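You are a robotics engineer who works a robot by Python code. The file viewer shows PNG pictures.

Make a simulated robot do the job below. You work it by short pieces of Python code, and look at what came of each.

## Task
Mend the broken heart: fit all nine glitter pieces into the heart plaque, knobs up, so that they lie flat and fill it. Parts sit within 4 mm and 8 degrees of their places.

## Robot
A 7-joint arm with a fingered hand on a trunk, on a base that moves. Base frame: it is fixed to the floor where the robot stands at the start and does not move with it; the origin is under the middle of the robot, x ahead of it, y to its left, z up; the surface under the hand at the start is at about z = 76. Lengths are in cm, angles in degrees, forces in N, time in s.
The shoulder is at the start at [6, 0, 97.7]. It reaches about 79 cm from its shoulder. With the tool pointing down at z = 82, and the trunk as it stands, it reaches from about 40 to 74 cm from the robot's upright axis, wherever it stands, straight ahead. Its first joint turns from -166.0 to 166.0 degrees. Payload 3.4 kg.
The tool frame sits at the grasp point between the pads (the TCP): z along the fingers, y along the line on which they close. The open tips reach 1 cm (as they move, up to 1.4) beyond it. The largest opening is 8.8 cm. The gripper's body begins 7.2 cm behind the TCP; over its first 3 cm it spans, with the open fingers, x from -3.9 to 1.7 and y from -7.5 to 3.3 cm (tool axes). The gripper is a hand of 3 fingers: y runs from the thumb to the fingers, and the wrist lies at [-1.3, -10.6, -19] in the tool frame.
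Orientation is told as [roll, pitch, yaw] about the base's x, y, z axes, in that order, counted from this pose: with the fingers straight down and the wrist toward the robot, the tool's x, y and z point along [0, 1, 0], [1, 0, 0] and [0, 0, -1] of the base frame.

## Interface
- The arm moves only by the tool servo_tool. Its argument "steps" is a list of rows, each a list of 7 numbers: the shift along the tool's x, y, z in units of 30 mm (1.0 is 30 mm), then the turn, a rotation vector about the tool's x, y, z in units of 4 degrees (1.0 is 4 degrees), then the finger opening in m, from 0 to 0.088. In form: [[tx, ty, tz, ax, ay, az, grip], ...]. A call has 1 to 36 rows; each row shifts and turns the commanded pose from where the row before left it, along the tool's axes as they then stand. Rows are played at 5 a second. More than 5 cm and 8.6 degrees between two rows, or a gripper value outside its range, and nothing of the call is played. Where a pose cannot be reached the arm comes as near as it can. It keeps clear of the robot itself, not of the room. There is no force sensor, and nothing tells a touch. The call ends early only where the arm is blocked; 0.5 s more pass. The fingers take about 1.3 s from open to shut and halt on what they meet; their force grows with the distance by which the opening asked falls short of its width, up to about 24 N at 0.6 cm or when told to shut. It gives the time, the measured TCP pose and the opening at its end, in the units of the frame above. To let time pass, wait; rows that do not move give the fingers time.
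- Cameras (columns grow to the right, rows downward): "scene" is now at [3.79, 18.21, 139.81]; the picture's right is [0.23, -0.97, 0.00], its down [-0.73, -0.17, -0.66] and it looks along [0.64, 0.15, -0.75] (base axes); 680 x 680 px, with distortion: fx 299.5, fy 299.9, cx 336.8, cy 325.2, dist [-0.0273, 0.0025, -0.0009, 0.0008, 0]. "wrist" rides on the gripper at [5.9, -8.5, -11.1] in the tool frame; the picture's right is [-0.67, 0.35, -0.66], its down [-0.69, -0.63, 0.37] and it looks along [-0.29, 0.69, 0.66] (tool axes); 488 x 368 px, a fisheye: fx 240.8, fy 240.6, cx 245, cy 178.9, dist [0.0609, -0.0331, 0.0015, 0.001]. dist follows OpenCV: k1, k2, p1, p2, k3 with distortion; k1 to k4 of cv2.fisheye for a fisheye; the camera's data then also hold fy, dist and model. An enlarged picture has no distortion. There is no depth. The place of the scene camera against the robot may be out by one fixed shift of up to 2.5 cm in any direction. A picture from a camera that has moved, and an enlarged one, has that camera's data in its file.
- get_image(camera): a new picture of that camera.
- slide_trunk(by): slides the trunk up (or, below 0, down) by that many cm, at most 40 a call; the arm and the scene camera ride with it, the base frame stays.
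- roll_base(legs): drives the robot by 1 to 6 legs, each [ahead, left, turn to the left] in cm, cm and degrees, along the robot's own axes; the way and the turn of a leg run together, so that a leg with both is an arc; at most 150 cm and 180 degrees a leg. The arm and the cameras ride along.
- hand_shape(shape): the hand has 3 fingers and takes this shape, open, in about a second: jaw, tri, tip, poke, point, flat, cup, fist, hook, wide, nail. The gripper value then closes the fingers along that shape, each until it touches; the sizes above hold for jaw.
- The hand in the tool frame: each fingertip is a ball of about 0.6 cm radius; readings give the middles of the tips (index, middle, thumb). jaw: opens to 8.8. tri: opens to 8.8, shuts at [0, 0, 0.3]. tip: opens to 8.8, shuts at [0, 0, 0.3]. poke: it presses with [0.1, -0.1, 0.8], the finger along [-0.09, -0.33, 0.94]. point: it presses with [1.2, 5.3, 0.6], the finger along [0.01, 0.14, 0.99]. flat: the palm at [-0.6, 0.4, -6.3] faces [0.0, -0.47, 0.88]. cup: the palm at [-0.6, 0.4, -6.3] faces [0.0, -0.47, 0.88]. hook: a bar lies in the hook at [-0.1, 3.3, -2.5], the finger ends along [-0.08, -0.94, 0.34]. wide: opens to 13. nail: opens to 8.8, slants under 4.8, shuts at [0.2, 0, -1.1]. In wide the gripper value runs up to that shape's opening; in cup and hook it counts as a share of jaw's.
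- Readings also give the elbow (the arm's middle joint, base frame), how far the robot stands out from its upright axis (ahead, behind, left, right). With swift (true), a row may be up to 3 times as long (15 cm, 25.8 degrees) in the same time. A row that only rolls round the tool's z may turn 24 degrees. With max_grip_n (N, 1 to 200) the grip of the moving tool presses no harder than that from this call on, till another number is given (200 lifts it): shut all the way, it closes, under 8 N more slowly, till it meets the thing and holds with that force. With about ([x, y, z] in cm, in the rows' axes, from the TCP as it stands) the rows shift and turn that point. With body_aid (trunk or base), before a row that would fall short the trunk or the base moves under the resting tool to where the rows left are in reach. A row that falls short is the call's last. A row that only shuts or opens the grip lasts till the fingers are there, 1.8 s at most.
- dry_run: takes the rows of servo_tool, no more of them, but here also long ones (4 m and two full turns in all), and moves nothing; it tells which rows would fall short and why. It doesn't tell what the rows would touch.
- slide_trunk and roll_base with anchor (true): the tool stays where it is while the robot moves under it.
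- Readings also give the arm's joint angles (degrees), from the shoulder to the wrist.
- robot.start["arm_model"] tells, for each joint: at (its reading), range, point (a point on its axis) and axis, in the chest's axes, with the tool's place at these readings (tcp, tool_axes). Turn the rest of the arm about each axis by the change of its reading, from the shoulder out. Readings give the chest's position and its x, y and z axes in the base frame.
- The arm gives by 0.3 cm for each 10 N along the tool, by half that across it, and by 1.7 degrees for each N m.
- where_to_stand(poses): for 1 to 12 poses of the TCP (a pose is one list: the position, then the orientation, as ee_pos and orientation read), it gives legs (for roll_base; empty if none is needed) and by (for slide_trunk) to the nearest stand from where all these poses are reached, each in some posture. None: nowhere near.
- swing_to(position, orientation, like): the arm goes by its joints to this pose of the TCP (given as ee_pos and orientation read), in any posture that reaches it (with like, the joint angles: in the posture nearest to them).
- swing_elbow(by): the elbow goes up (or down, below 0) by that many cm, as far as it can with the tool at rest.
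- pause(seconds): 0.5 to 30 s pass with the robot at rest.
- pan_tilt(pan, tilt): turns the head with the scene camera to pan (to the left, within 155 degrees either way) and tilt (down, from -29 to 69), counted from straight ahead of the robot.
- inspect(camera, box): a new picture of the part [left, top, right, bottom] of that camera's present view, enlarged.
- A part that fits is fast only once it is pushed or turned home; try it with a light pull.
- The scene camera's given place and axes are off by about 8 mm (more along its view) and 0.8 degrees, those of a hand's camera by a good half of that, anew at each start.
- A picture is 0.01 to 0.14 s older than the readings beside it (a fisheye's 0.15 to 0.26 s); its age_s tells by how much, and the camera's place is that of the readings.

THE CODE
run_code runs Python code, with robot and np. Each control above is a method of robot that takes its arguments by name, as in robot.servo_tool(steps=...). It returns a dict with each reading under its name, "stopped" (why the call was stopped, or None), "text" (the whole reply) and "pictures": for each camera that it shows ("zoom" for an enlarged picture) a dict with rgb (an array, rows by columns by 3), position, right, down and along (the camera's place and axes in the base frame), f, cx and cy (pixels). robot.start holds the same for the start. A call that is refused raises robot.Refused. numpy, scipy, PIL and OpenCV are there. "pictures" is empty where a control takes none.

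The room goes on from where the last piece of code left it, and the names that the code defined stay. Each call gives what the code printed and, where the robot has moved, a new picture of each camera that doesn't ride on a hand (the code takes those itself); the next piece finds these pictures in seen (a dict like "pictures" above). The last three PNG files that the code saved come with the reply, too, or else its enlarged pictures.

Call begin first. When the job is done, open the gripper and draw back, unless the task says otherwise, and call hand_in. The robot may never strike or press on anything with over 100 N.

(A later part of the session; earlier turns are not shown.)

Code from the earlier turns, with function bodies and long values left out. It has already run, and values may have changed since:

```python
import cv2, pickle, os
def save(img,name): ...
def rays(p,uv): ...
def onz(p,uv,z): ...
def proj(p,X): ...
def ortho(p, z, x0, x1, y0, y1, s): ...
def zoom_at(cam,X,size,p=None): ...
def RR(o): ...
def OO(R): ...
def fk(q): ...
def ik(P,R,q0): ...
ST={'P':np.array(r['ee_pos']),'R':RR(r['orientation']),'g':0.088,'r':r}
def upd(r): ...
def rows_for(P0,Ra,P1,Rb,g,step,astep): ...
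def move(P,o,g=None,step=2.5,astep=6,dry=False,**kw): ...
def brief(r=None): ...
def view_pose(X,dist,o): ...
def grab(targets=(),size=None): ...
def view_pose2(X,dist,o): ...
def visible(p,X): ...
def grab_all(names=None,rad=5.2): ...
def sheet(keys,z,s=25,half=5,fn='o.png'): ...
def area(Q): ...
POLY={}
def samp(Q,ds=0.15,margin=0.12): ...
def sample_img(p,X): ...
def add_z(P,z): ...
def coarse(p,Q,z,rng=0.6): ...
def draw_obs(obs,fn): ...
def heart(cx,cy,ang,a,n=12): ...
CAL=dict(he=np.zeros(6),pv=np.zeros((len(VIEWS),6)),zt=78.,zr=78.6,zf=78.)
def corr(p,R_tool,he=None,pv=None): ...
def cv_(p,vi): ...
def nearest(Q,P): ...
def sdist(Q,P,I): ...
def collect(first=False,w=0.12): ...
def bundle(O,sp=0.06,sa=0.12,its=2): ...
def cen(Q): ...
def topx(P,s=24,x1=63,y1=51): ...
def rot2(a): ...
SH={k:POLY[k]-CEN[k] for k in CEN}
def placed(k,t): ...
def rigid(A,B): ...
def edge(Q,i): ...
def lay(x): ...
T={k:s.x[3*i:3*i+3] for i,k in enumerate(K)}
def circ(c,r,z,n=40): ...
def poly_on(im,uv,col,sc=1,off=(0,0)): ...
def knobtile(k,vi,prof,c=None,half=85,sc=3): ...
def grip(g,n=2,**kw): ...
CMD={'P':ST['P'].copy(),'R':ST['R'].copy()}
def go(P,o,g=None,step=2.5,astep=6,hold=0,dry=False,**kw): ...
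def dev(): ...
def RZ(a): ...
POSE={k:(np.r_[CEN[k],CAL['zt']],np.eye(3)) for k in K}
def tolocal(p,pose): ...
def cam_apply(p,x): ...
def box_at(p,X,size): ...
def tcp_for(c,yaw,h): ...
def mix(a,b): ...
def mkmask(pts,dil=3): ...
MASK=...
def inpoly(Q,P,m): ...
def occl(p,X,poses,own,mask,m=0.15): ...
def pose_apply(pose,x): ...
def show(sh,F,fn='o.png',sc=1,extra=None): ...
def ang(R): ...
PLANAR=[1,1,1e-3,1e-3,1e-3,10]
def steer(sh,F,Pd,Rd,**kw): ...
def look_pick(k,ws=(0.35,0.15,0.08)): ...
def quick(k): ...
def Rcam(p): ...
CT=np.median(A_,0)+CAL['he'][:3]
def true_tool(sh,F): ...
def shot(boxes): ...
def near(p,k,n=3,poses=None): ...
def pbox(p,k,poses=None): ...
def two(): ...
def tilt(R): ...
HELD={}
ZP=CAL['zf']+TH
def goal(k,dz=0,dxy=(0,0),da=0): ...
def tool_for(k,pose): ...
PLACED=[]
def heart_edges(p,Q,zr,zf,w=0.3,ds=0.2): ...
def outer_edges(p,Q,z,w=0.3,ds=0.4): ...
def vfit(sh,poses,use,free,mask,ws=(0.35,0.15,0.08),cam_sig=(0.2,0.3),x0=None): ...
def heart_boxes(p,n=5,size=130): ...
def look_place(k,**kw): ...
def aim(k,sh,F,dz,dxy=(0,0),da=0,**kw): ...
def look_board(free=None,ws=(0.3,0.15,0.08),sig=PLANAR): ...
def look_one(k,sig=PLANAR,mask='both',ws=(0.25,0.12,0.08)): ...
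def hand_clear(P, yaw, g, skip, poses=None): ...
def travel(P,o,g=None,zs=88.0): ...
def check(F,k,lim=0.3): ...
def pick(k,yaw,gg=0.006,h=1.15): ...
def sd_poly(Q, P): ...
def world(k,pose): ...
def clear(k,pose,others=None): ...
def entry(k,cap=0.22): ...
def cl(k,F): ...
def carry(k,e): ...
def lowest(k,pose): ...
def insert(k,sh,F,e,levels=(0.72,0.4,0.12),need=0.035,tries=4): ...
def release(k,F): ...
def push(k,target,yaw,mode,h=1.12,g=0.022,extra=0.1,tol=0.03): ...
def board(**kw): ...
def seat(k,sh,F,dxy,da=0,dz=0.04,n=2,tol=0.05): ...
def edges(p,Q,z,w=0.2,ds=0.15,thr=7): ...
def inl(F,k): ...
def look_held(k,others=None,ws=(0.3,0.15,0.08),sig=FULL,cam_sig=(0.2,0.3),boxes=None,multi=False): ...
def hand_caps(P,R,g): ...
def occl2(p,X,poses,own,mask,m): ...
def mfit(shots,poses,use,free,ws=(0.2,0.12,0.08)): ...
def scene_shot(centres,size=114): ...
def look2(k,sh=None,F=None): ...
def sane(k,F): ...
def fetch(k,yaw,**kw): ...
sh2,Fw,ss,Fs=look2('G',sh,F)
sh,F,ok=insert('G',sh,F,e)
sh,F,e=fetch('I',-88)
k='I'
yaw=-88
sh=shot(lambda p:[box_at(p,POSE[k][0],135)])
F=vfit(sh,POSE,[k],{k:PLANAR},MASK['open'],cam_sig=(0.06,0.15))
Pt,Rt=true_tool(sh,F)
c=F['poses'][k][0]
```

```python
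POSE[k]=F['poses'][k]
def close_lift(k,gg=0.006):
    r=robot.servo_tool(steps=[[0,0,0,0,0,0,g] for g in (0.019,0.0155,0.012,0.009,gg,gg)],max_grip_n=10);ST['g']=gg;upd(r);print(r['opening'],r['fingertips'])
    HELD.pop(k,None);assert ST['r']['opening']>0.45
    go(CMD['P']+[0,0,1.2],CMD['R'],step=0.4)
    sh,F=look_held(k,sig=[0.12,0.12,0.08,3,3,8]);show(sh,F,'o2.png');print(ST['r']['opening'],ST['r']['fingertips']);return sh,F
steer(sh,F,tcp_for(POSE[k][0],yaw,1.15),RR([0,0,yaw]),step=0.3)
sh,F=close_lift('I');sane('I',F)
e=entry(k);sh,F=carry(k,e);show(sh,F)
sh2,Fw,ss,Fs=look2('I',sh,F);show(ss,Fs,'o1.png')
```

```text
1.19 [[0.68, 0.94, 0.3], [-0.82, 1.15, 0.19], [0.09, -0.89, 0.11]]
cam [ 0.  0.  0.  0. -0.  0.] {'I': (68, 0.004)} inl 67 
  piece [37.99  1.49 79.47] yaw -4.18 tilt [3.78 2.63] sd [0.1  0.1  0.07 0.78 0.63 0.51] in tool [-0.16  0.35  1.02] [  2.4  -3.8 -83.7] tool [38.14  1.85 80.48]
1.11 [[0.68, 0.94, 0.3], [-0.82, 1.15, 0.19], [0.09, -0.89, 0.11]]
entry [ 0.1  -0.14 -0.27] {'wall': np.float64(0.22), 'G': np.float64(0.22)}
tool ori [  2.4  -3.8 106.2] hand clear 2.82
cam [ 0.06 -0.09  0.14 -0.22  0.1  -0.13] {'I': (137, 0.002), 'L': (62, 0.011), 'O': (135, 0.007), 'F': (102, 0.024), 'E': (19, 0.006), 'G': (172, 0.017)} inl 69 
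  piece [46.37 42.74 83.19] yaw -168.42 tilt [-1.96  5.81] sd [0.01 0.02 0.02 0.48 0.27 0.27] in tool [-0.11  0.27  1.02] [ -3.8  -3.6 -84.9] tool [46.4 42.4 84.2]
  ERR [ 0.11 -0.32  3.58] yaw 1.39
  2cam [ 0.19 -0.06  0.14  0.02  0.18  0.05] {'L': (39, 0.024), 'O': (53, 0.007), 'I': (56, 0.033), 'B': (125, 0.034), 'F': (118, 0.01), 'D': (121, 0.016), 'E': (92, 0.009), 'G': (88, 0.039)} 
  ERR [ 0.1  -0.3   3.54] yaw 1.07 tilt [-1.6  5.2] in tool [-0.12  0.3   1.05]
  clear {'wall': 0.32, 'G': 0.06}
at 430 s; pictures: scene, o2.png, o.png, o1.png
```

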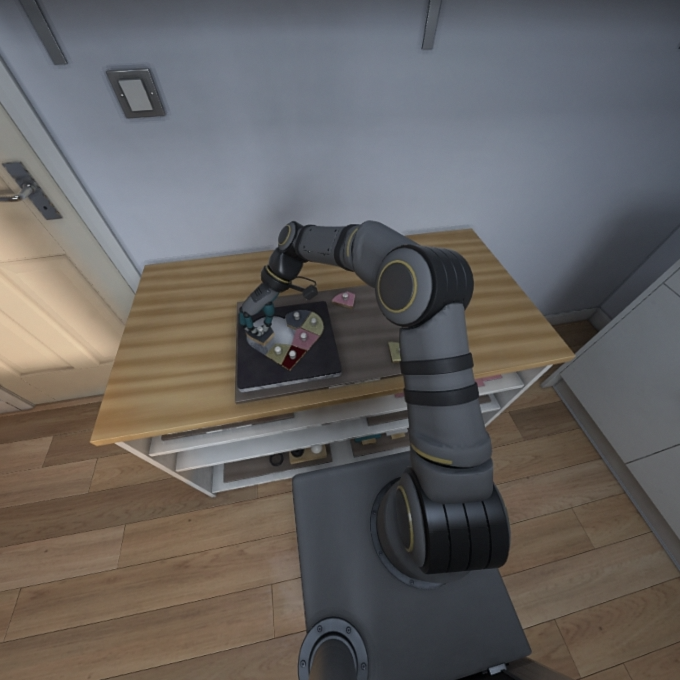

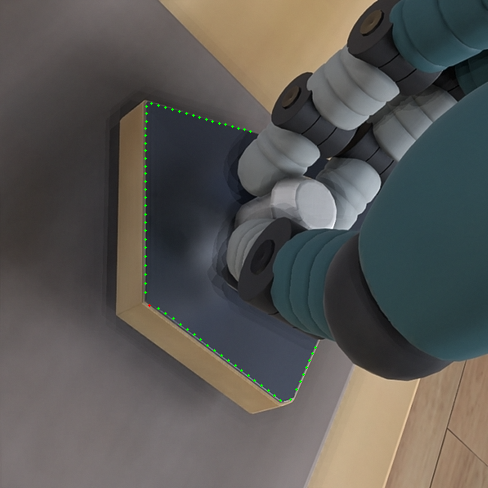

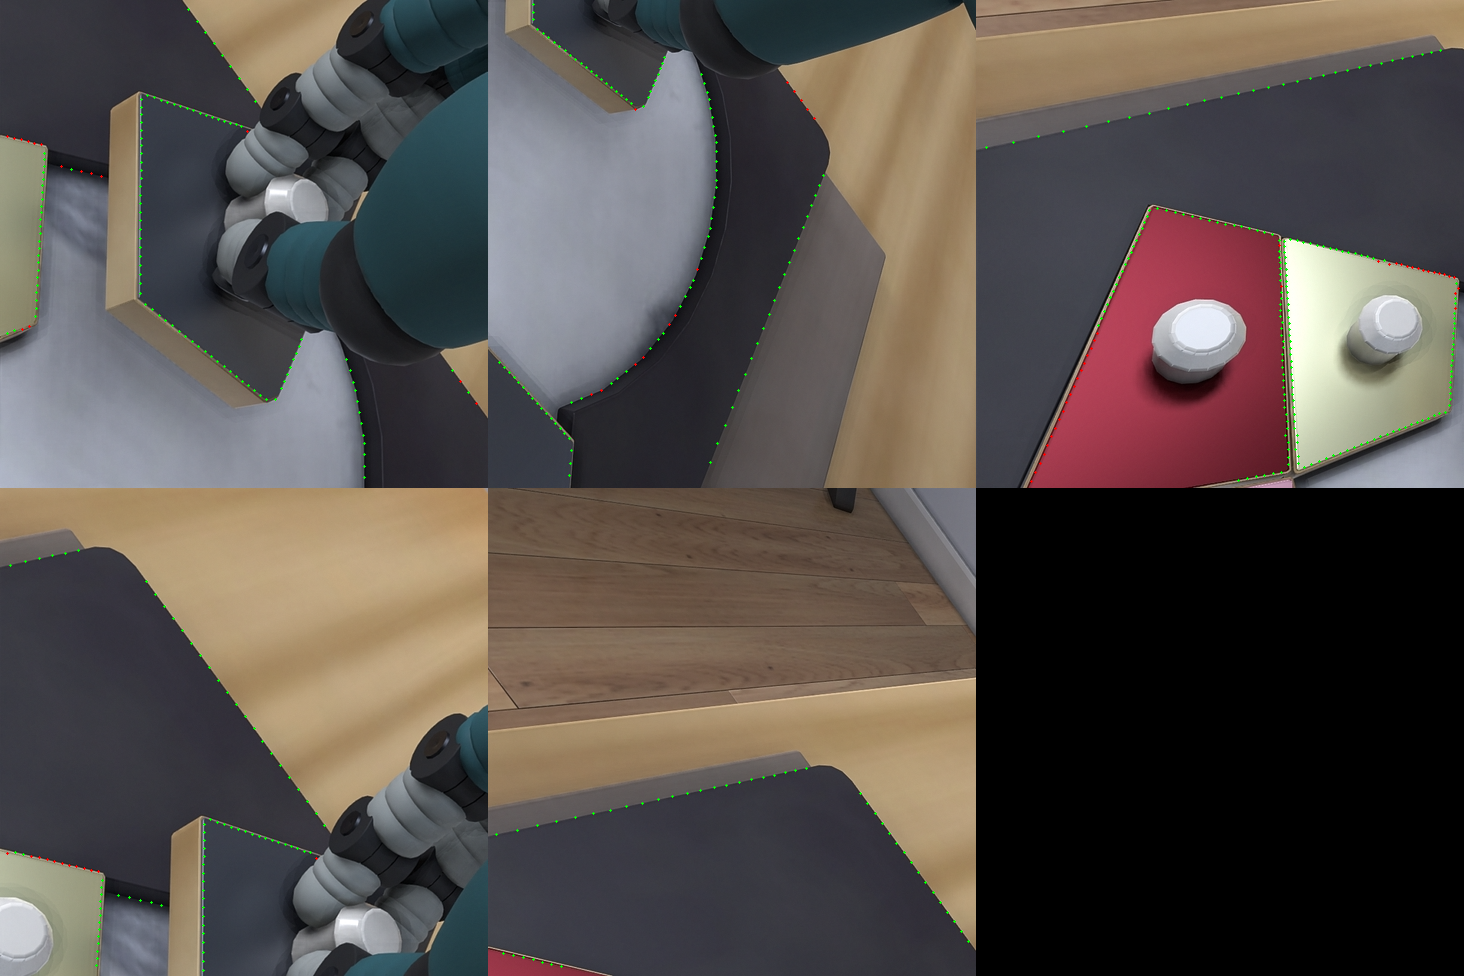

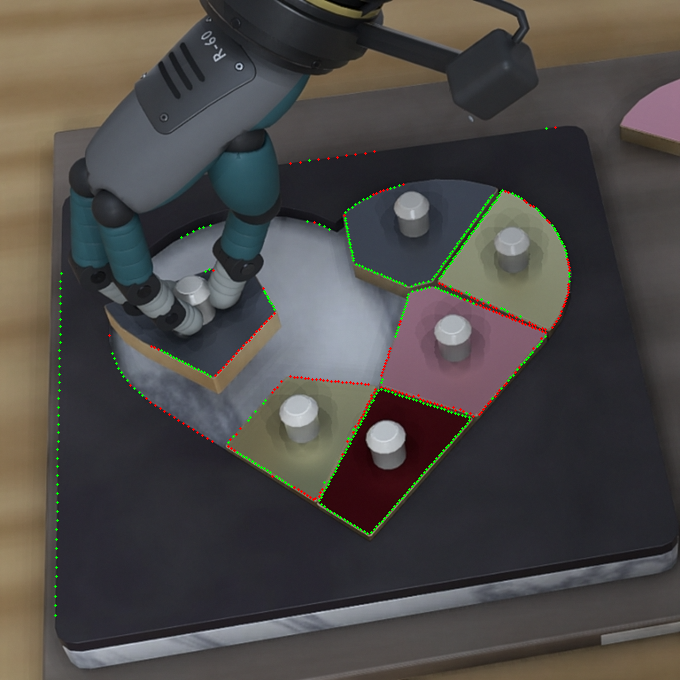

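```python
aim(k,sh,F,1.5,e[:2],e[2]);sh,F=look_place(k);cl(k,F);sane(k,F)
aim(k,sh,F,1.15,e[:2],e[2]);sh,F=look_place(k);cl(k,F);sane(k,F)
sh,F,ok=insert(k,sh,F,e)
if ok:
    sh,F=seat(k,sh,F,(-0.11,-0.03),0,n=3)
    sh,F=release(k,F)
    save(scene_shot([(47,37.5,79.3)])['z'][0]['rgb'],'o2.png')
else: show(sh,F)
```

```text
cam [ 0.07 -0.05 -0.11  0.01 -0.14 -0.08] {'I': (132, 0.001), 'L': (49, 0.009), 'O': (120, 0.003), 'F': (99, 0.003), 'E': (23, 0.003), 'G': (131, 0.012)} inl 71 
  piece [46.21 42.78 81.09] yaw -168.30 tilt [ 2.25 -0.06] sd [0.01 0.02 0.02 0.5  0.28 0.27] in tool [-0.09  0.25  1.05] [ -3.1  -1.7 -86.5] tool [46.15 42.44 82.12]
  ERR [-0.05 -0.28  1.48] yaw 1.51
  clear {'wall': 0.2, 'G': -0.05}
cam [ 0.1  -0.1   0.13 -0.03  0.05 -0.07] {'I': (179, 0.001), 'L': (46, 0.01), 'O': (122, 0.003), 'F': (117, 0.007), 'E': (20, 0.004), 'G': (217, 0.014)} inl 70 
  piece [46.36 43.02 80.86] yaw -171.43 tilt [-3.61 -0.51] sd [0.01 0.02 0.02 0.37 0.25 0.23] in tool [-0.08  0.26  1.01] [ -3.4  -5.4 -85.3] tool [46.3  42.71 81.85]
  ERR [ 0.1  -0.04  1.24] yaw -1.62
  clear {'wall': 0.12, 'G': 0.27}
cam [ 0.03 -0.14  0.07 -0.08 -0.02 -0.  ] {'I': (122, 0.002), 'L': (46, 0.01), 'O': (112, 0.003), 'F': (98, 0.003), 'E': (22, 0.003), 'G': (122, 0.014)} inl 67 
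  piece [46.51 42.91 80.31] yaw -169.72 tilt [ 1.08 -0.25] sd [0.01 0.03 0.02 0.51 0.31 0.31] in tool [-0.16  0.22  1.04] [ -3.2  -4.4 -86. ] tool [46.37 42.55 81.31]
  ERR [ 0.25 -0.15  0.69] yaw 0.09
  clear {'wall': 0.27, 'G': 0.3}
cam [ 0.01 -0.13  0.11 -0.03 -0.07 -0.04] {'I': (161, 0.002), 'L': (48, 0.008), 'O': (122, 0.003), 'F': (126, 0.007), 'E': (21, 0.002), 'G': (212, 0.014)} inl 64 
  piece [46.28 42.95 80.09] yaw -167.61 tilt [ 2.08 -2.92] sd [0.01 0.02 0.02 0.48 0.29 0.27] in tool [-0.17  0.26  1.04] [  0.2  -3.1 -88.3] tool [46.14 42.56 81.09]
  ERR [ 0.02 -0.11  0.48] yaw 2.20
  clear {'wall': 0.07, 'G': 0.1}
cam [ 0.03 -0.26  0.13 -0.05  0.03 -0.  ] {'I': (162, 0.002), 'L': (47, 0.009), 'O': (115, 0.003), 'F': (108, 0.009), 'E': (22, 0.004), 'G': (211, 0.014)} inl 67 
  piece [46.32 42.96 79.68] yaw -171.69 tilt [-0.13  1.3 ] sd [0.01 0.02 0.02 0.45 0.29 0.25] in tool [-0.16  0.27  1.04] [ -1.   -2.9 -86.8] tool [46.23 42.62 80.71]
  ERR [ 0.06 -0.1   0.06] yaw -1.88
  clear {'wall': 0.11, 'G': 0.19}
cam [ 0.13 -0.15  0.1  -0.   -0.09 -0.07] {'I': (157, 0.003), 'L': (48, 0.006), 'O': (115, 0.004), 'F': (125, 0.009), 'E': (19, 0.004), 'G': (213, 0.014)} inl 63 
  piece [46.19 42.97 79.74] yaw -171.23 tilt [-1.53  0.32] sd [0.01 0.02 0.02 0.44 0.31 0.27] in tool [-0.15  0.26  0.97] [ -0.4  -4.4 -85.3] tool [46.12 42.64 80.7 ]
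  ERR [-0.07 -0.09  0.12] yaw -1.42
  clear {'wall': 0.04, 'G': 0.12}
cam [ 0.1  -0.24  0.03 -0.16 -0.12  0.02] {'I': (117, 0.002), 'L': (47, 0.008), 'O': (108, 0.003), 'F': (100, 0.006), 'E': (17, 0.003), 'G': (120, 0.014)} inl 65 
  piece [46.26 43.06 79.81] yaw -169.23 tilt [-2.34  1.4 ] sd [0.01 0.03 0.02 0.53 0.35 0.33] in tool [-0.15  0.27  0.98] [ -1.7  -4.9 -85.9] tool [46.2  42.71 80.77]
  ERR [ 0.  -0.   0.2] yaw 0.58
  clear {'wall': 0.03, 'G': 0.23}
cam [ 0.11 -0.21  0.11  0.   -0.03 -0.06] {'I': (114, 0.002), 'L': (48, 0.008), 'O': (106, 0.003), 'F': (94, 0.006), 'E': (17, 0.002), 'G': (121, 0.015)} inl 63 
  piece [46.15 43.02 79.75] yaw -168.88 tilt [-2.06 -0.26] sd [0.01 0.02 0.02 0.55 0.37 0.33] in tool [-0.16  0.25  0.98] [  0.   -5.  -86.8] tool [46.08 42.69 80.73]
  ERR [-0.11 -0.04  0.14] yaw 0.93
  clear {'wall': -0.0, 'G': 0.11}
cam [ 0.2  -0.17  0.1  -0.18 -0.01 -0.05] {'L': (36, 0.013), 'O': (156, 0.003), 'B': (263, 0.012), 'F': (385, 0.005), 'D': (123, 0.007), 'E': (110, 0.005), 'G': (416, 0.01), 'I': (273, 0.006)}
  B err [-0.08  0.   -0.  ] yaw 0.53 tilt [-0.  0.] sd [0.01 0.01 0.   0.   0.   0.13]
  F err [-0.07 -0.01 -0.  ] yaw 0.40 tilt [-0. -0.] sd [0.01 0.01 0.   0.   0.   0.08]
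  D err [ 0.05 -0.04  0.  ] yaw -0.71 tilt [0. 0.] sd [0.01 0.01 0.   0.   0.   0.15]
  E err [0.01 0.05 0.  ] yaw -0.39 tilt [-0.  0.] sd [0.01 0.01 0.   0.   0.   0.16]
  G err [-0.17 -0.05  0.  ] yaw 0.83 tilt [ 0. -0.] sd [0.01 0.01 0.   0.   0.   0.1 ]
  I err [-0.1  -0.01  0.  ] yaw 0.60 tilt [0. 0.] sd [0.01 0.01 0.   0.   0.   0.11]
  full I [-0.1  -0.05  0.06] tilt [-0.1  0.8]
  clear {'wall': -0.01, 'G': 0.19}
at 447 s; pictures: scene, o.png, o2.png
```

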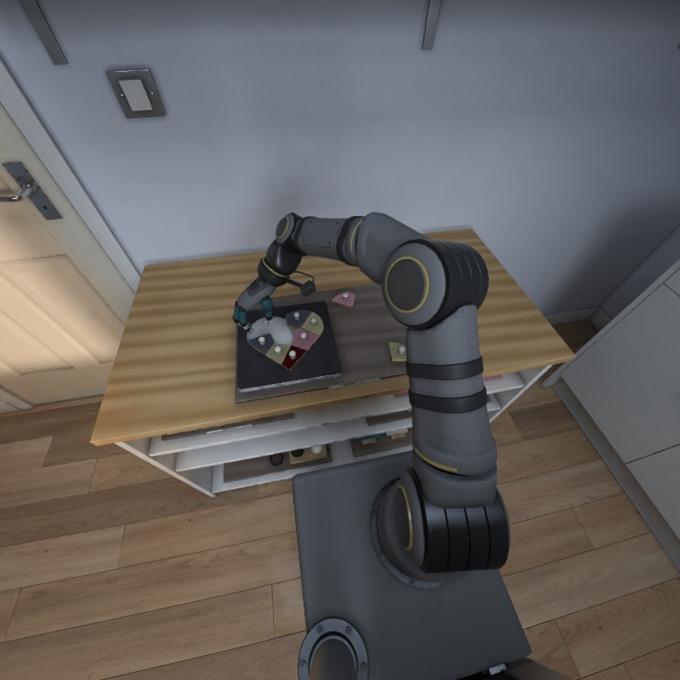

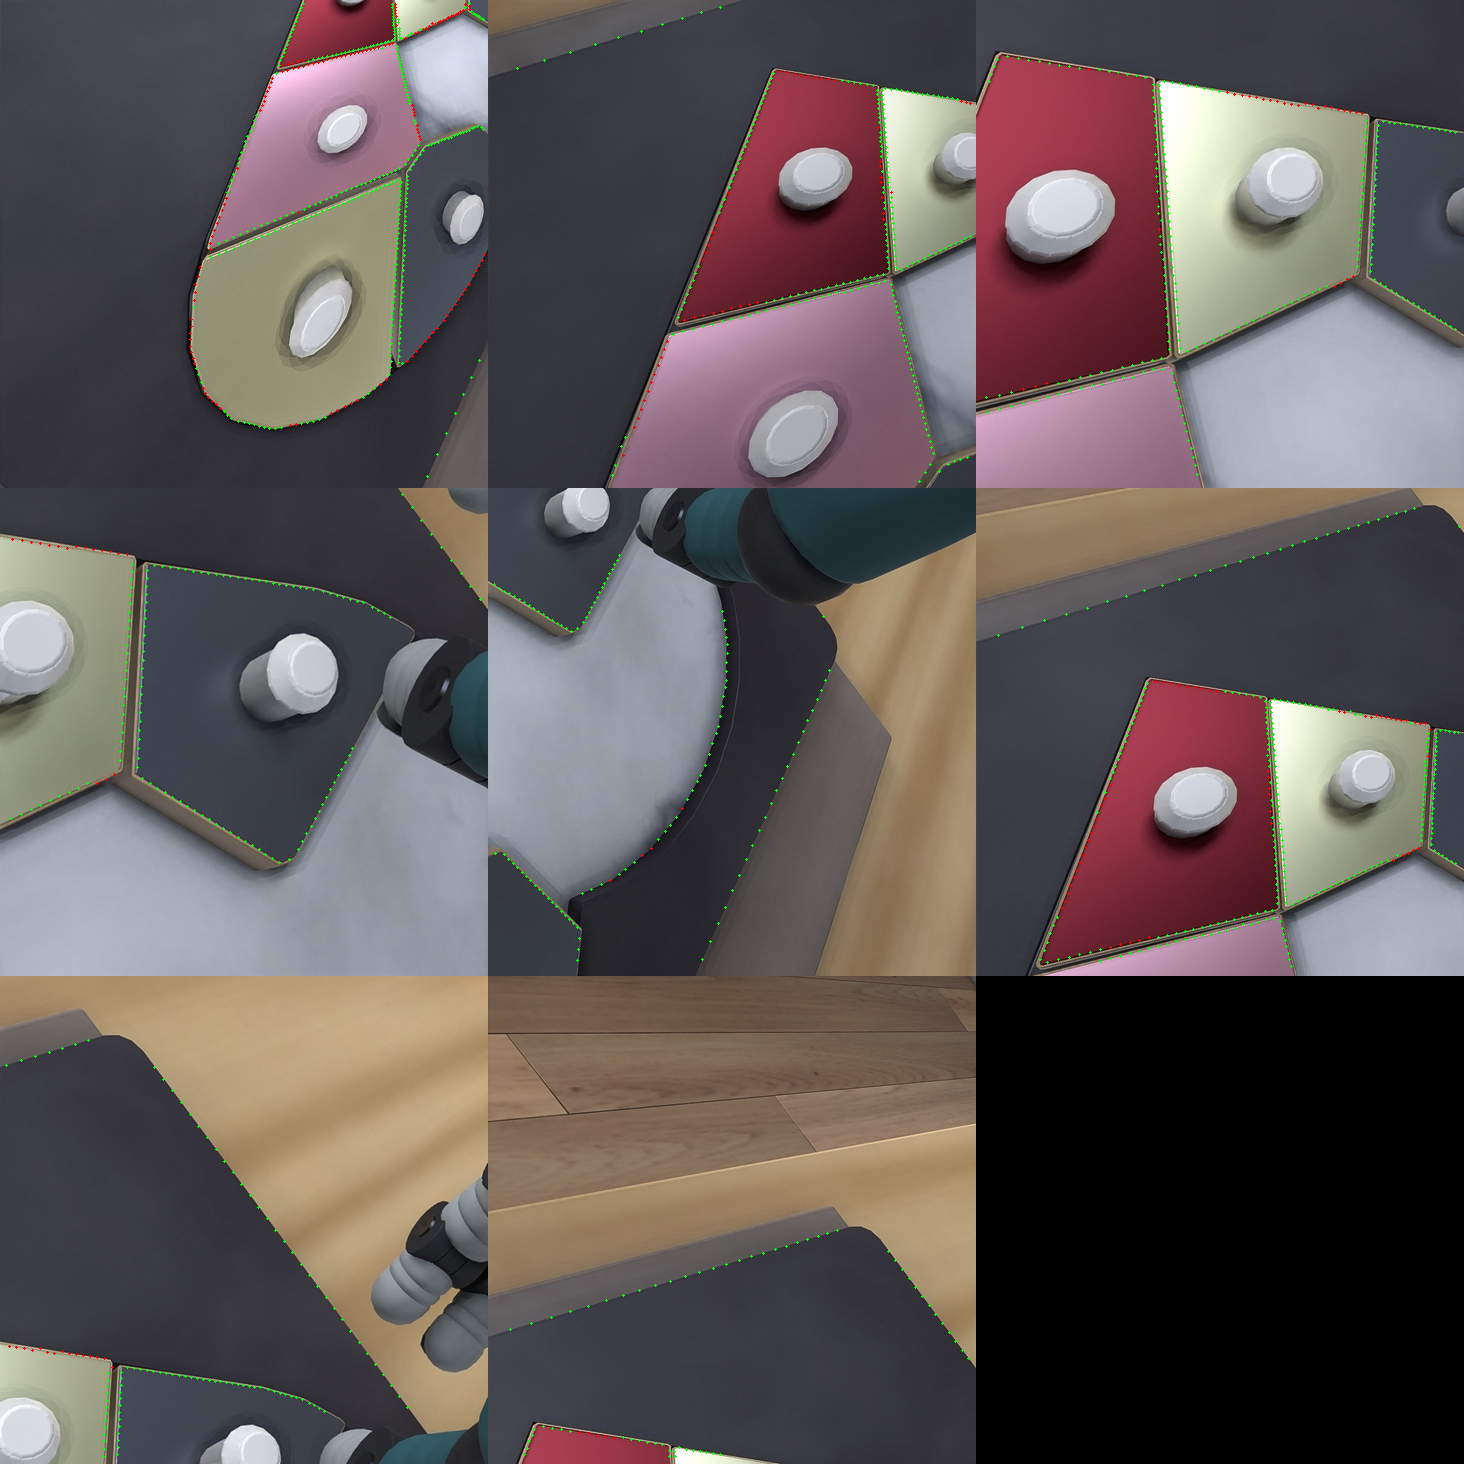

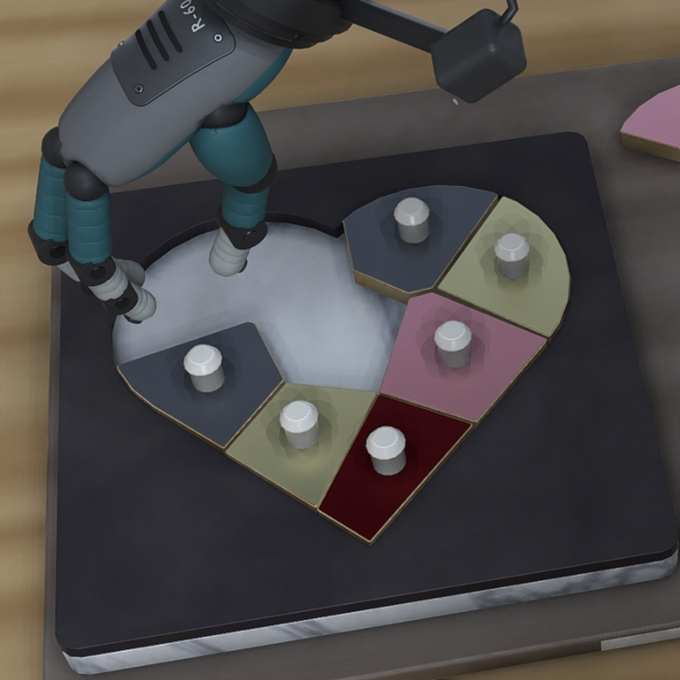

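```python
def sim(order):
    sp=dict(POSE);pl=list(PLACED)
    for k_,dxy,da in order:
        print(k_,end=' ');entry(k_);POSE[k_]=goal(k_,0,dxy,da);print('     final',{a:round(float(b),2) for a,b in clear(k_,POSE[k_]).items()});PLACED.append(k_)
    POSE.update(sp);PLACED[:]=pl;print()
sim([('H',(-0.08,0.06),0.7),('A',(0.05,0.02),0),('C',(-0.05,0),0)])
sim([('C',(-0.15,-0.02),0),('A',(-0.05,-0.07),0),('H',(0,0),0)])
sim([('C',(-0.15,-0.02),0),('H',(-0.1,0.05),0.7),('A',(0,0),0)])
```

```text
H entry [-0.06 -0.13 -0.02] {'wall': np.float64(0.14), 'I': np.float64(0.14)}
     final {'wall': -0.02, 'I': 0.13}
A entry [-0.01 -0.01 -0.38] {'wall': np.float64(0.04), 'E': np.float64(0.06), 'I': np.float64(0.03), 'H': np.float64(0.18)}
     final {'wall': -0.04, 'E': 0.08, 'I': 0.08, 'H': 0.18}
C entry [-0.06  0.    0.79] {'wall': np.float64(2.81), 'B': np.float64(0.11), 'F': np.float64(0.32), 'D': np.float64(1.28), 'E': np.float64(0.11), 'G': np.float64(0.21), 'I': np.float64(0.1), 'H': np.float64(0.6), 'A': np.float64(0.17)}
     final {'wall': 2.82, 'B': 0.08, 'F': 0.31, 'D': 1.26, 'E': 0.12, 'G': 0.19, 'I': 0.09, 'H': 0.59, 'A': 0.2}

C entry [-0.06  0.    0.79] {'wall': np.float64(2.81), 'B': np.float64(0.11), 'F': np.float64(0.32), 'D': np.float64(1.28), 'E': np.float64(0.11), 'G': np.float64(0.21), 'I': np.float64(0.1)}
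     final {'wall': 2.92, 'B': 0.02, 'F': 0.21, 'D': 1.27, 'E': 0.19, 'G': 0.1, 'I': 0.08}
A entry [-0.01 -0.01 -0.38] {'wall': np.float64(0.04), 'E': np.float64(0.06), 'I': np.float64(0.03), 'C': np.float64(0.22)}
     final {'wall': 0.06, 'E': 0.0, 'I': -0.0, 'C': 0.17}
H entry [-0.05 -0.08  0.39] {'wall': np.float64(0.11), 'I': np.float64(0.14), 'C': np.float64(0.56), 'A': np.float64(0.11)}
     final {'wall': 0.02, 'I': 0.23, 'C': 0.66, 'A': 0.16}

C entry [-0.06  0.    0.79] {'wall': np.float64(2.81), 'B': np.float64(0.11), 'F': np.float64(0.32), 'D': np.float64(1.28), 'E': np.float64(0.11), 'G': np.float64(0.21), 'I': np.float64(0.1)}
     final {'wall': 2.92, 'B': 0.02, 'F': 0.21, 'D': 1.27, 'E': 0.19, 'G': 0.1, 'I': 0.08}
H entry [-0.06 -0.13 -0.02] {'wall': np.float64(0.14), 'I': np.float64(0.14), 'C': np.float64(0.52)}
     final {'wall': -0.01, 'I': 0.11, 'C': 0.64}
A entry [-0.01 -0.01 -0.38] {'wall': np.float64(0.04), 'E': np.float64(0.06), 'I': np.float64(0.03), 'C': np.float64(0.22), 'H': np.float64(0.18)}
     final {'wall': 0.01, 'E': 0.07, 'I': 0.04, 'C': 0.24, 'H': 0.19}
at 447 s; pictures: none, as the robot has not moved
```

```python
TOP={}
for k in 'HAC':
    o=[10,24,0];R=RR(o);cam=POSE[k][0]+[0,0,21.5];P=cam-R@CT
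    travel(P,o,zs=88)
    sh=shot(lambda p:[box_at(p,POSE[k][0],92)]+[pbox(p,j) for j in near(p,k)])
    F=vfit(sh,POSE,[k]+near(sh['p'],k),{k:PLANAR},MASK['open'],cam_sig=(0.08,0.15));print(k,P.round(1),F['x'].round(2),F['st'])
    TOP[k]=tolocal(cam_apply(sh['z'][0],F['cam']),F['poses'][k])
def offs(Q,d):
    T_=np.roll(Q,-1,0)-Q;T_/=np.linalg.norm(T_,axis=1)[:,None];N=np.c_[T_[:,1],-T_[:,0]];Np=np.roll(N,1,0)
    return Q+d*(N+Np)/(1+(N*Np).sum(1))[:,None]
for i,k in enumerate('ACH'):
    im=ortho(TOP[k],-0.03,-4,4,-4,4,120).copy()
    for u,v in topx(samp(SH[k],0.1,0)[0],120,4,4):cv2.circle(im,(int(round(u)),int(round(v))),1,(0,255,0),-1)
    save(im,f't{i}.png')
```

```text
H [40.8  7.8 85.6] [-0.    0.    0.03 -0.01 -0.01 -0.    0.03 -0.08 -0.    0.    0.   -0.  ] {'H': (121, 0.004)}
A [60.3 17.1 85.6] [ 0.    0.    0.08  0.01 -0.01  0.   -0.03 -0.09 -0.   -0.    0.   -0.29] {'A': (119, 0.016)}
Traceback (most recent call last):
  File "code60", line 5, in <module>
    travel(P,o,zs=88)
    ~~~~~~^^^^^^^^^^^
  File "code40", line 10, in travel
    assert t.startswith('every'),t
           ~~~~~~~~~~~~^^^^^^^^^
AssertionError: would fall short: row 6, 7, 8, 9, 10, 11 (row 6: the arm is stretched; short by 1.7 cm and 0.0 degrees; no clear posture reaches the last pose from here; it does with the base 10.0 cm ahead and 0.0 to the left; it does with the tool turned by [-2.0, -30.0, -5.0] degrees about the base axes; with body_aid the robot looks for a place from which the rows are in reach)
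fingertips at the last pose, as now bent (base frame): [[61.6, -0.5, 87.4], [61.6, -2.0, 87.1], [58.5, -1.5, 88.9]]
at 460 s; pictures: scene, 1657_zoom.png, 1664_zoom.png
```

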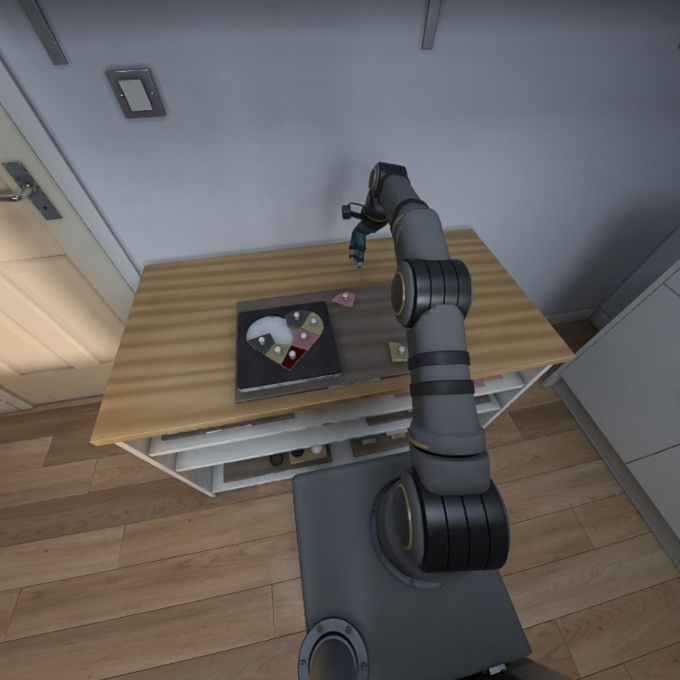

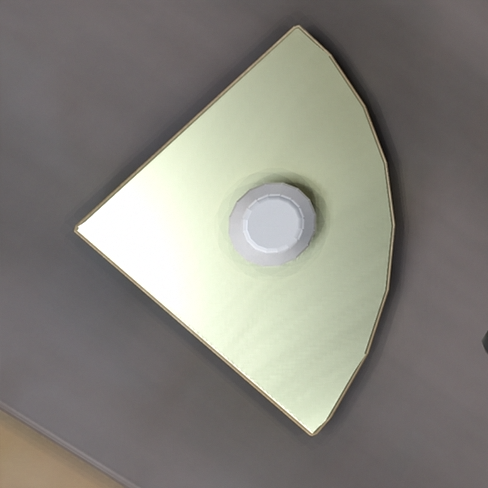

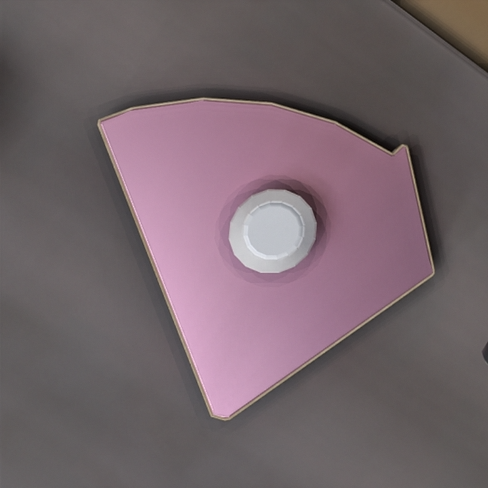

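```python
def offs(Q,d):
    T_=np.roll(Q,-1,0)-Q;T_/=np.linalg.norm(T_,axis=1)[:,None];N=np.c_[T_[:,1],-T_[:,0]];Np=np.roll(N,1,0)
    return Q+d*(N+Np)/(1+(N*Np).sum(1))[:,None]
def ov(k,fn):
    im=ortho(TOP[k],-0.03,-4,4,-4,4,140).copy()
    for u,v in topx(samp(SH[k],0.1,0)[0],140,4,4):cv2.circle(im,(int(round(u)),int(round(v))),1,(0,255,0),-1)
    save(im,fn)
ov('A','t0.png');ov('H','t1.png');print(topx(SH['A'],140,4,4).round())
```

```text
[[ 749. 1013.]
 [ 981.  417.]
 [ 710.  181.]
 [ 672.  223.]
 [ 471.  252.]
 [ 280.  335.]
 [ 139.  447.]
 [  33.  581.]]
at 460 s; pictures: t0.png, t1.png
```

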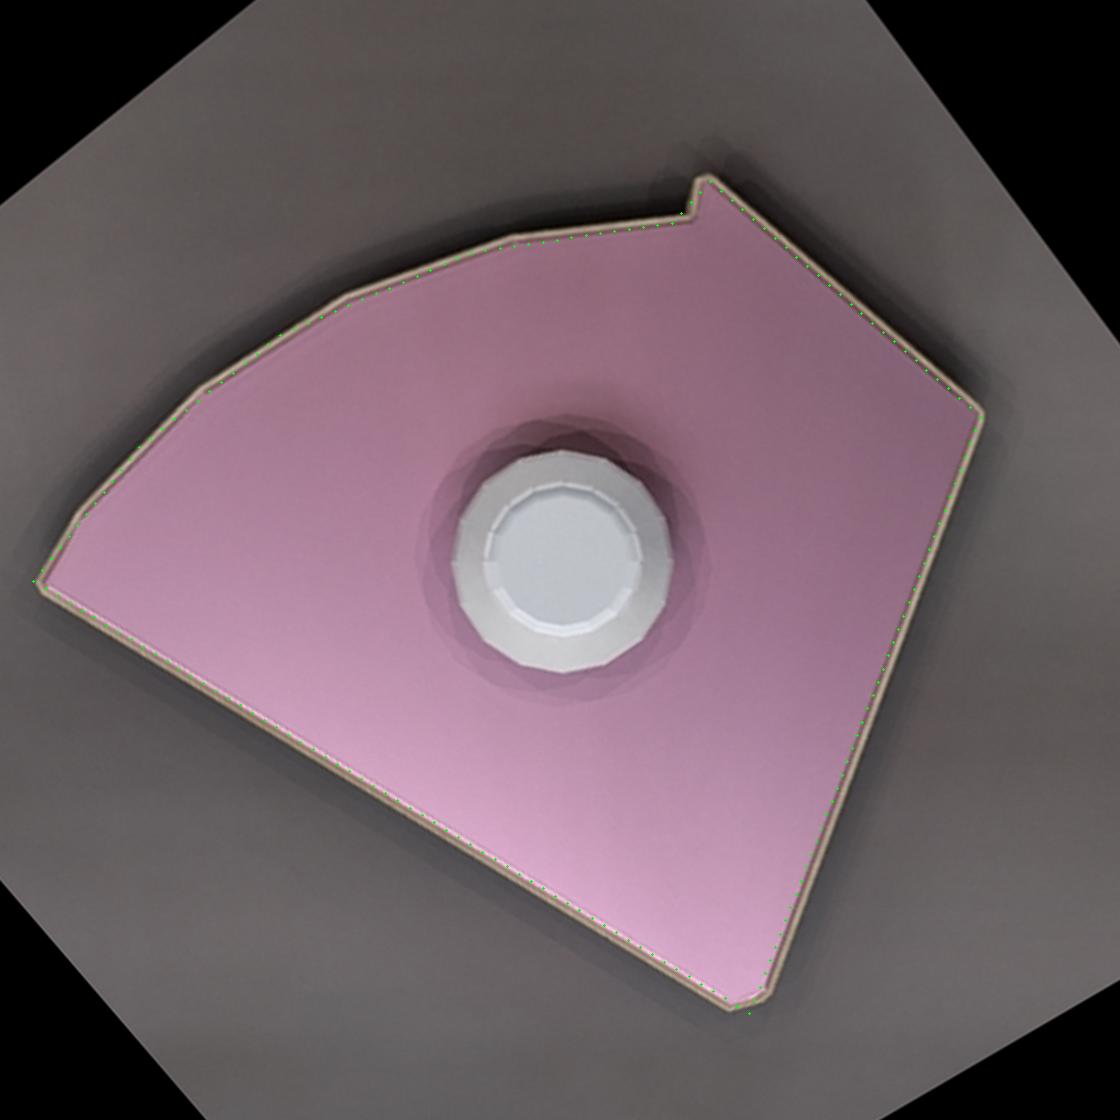

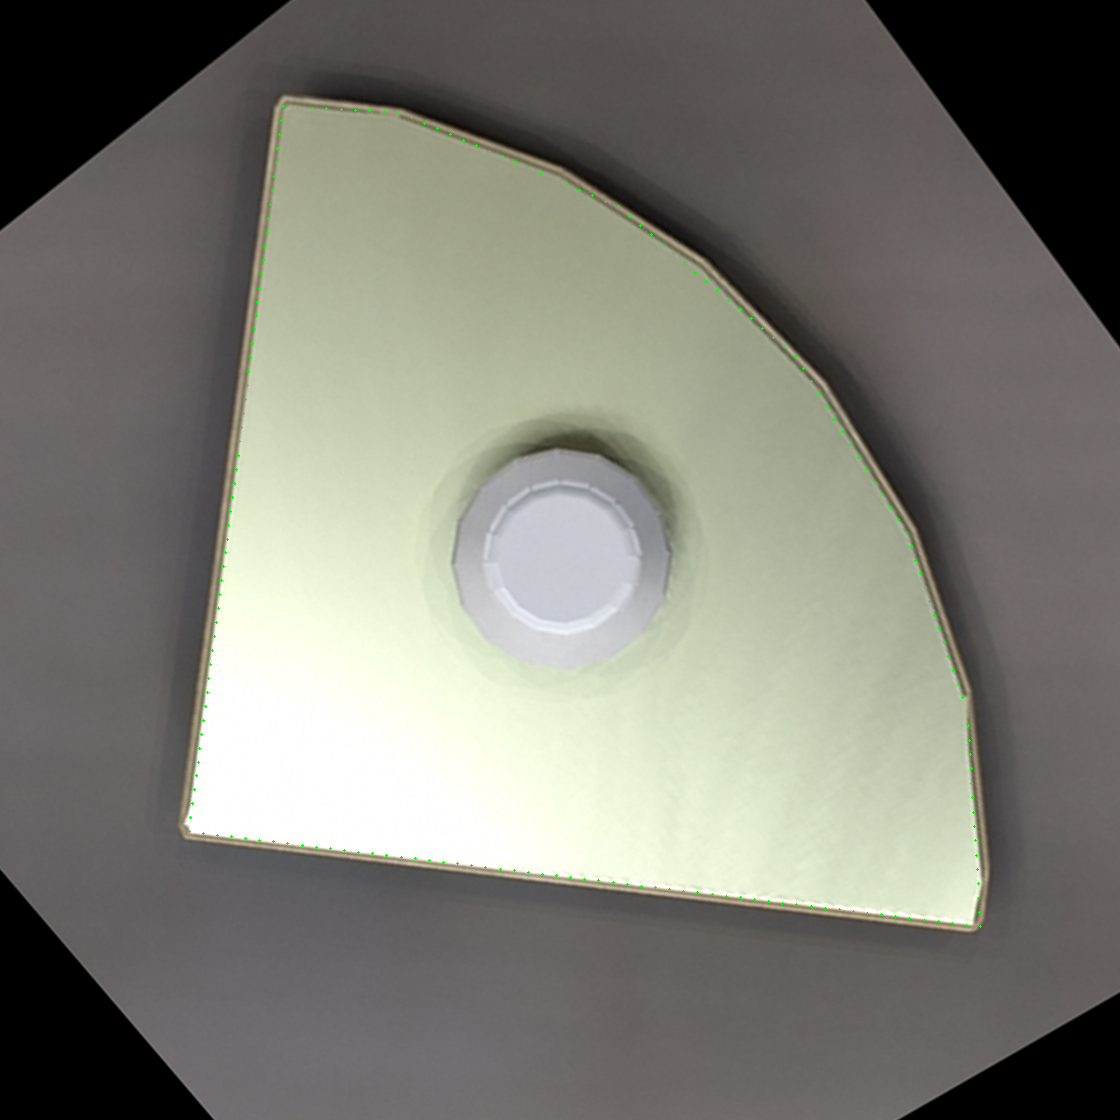

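```python
def px2(v,s=140,x1=4,y1=4): v=np.array(v,float);Q=np.c_[x1-v[:,1]/s,y1-v[:,0]/s];return Q if area(Q)>0 else Q[::-1]
OUTER={'A':px2([(732,1012),(771,996),(985,413),(710,174),(695,178),(687,213),(512,234),(343,294),(200,388),(76,514),(37,580),(41,594)]),
'H':px2([(180,830),(186,839),(975,933),(981,927),(989,878),(971,689),(916,527),(826,381),(705,258),(562,167),(402,108),(283,95),(276,101)])}
SH0=dict(SH)
SH['A']=offs(px2([(732,1012),(771,996),(987,412),(699,165),(687,213),(512,234),(343,294),(200,388),(76,514),(33,590)]),-0.055)
SH['H']=offs(px2([(179,838),(980,933),(989,878),(971,689),(916,527),(826,381),(705,258),(562,167),(402,108),(277,94)]),-0.055)
HT=[]
for X,yw in (((50,40.5),20),((47.5,38),50)):
    o=[10,24,yw];R=RR(o);P=np.array([*X,ZP+21.5])-R@CT
    travel(P,o,zs=88)
    sh=shot(lambda p:[box_at(p,(*x,ZP),s_) for x,s_ in (((51.5,43.5),95),((52.5,38.5),95),((47.5,38),95),((47,43),95),((47.5,37.5),230))])
    F=vfit(sh,POSE,['L','O']+PLACED,{j:[.1,.1,1e-3,1e-3,1e-3,1] for j in PLACED},MASK['open'],ws=(0.3,0.15,0.08));print(F['cam'].round(2),F['st'])
    for j in PLACED:
        c,R_=F['poses'][j];print(j,(c-goal(j)[0]).round(2)[:2],round((ang(R_)-T[j][2]+180)%360-180,2),end='; ')
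    print();HT.append((sh,F))
def mosaic(sh,F,z,x0,x1,y0,y1,s):
    out=None
    for z0 in sh['z'][::-1]:
        im=ortho(cam_apply(z0,F['cam']),z,x0,x1,y0,y1,s);m=cv2.erode((im.sum(-1)>0).astype(np.uint8),np.ones((9,9)))>0
        if out is None:out=im.copy()
        else:out[m]=im[m]
    return out
sh,F=HT[0];im=mosaic(sh,F,CAL['zr'],44,56,35,48,110);im=(np.clip(im/230.,0,1)**0.6*255).astype(np.uint8)
for u,v in topx(samp(POLY['L'],0.15,0)[0],110,56,48):cv2.circle(im,(int(round(u)),int(round(v))),1,(255,0,0),-1)
save(im,'o.png')
```

```text
[-0.07 -0.11 -0.03 -0.18  0.01  0.05] {'L': (114, 0.02), 'O': (122, 0.006), 'B': (195, 0.018), 'F': (141, 0.019), 'D': (144, 0.015), 'E': (124, 0.009), 'G': (217, 0.005), 'I': (307, 0.015)}
B [-0.11  0.01] 0.68; F [-0.09 -0.02] 0.25; D [ 0.07 -0.03] -0.41; E [0.05 0.04] -0.25; G [-0.18 -0.07] 0.42; I [-0.16 -0.01] 0.92; 
[-0.06 -0.18  0.04  0.02 -0.03 -0.02] {'L': (95, 0.02), 'O': (155, 0.008), 'B': (191, 0.01), 'F': (138, 0.033), 'D': (137, 0.008), 'E': (160, 0.011), 'G': (198, 0.006), 'I': (338, 0.008)}
B [-0.1  -0.02] 0.58; F [-0.09 -0.  ] -0.34; D [ 0.06 -0.05] -0.64; E [0.04 0.02] -0.23; G [-0.18 -0.09] 0.47; I [-0.15 -0.04] 0.76;
at 468 s; pictures: scene, o.png
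```

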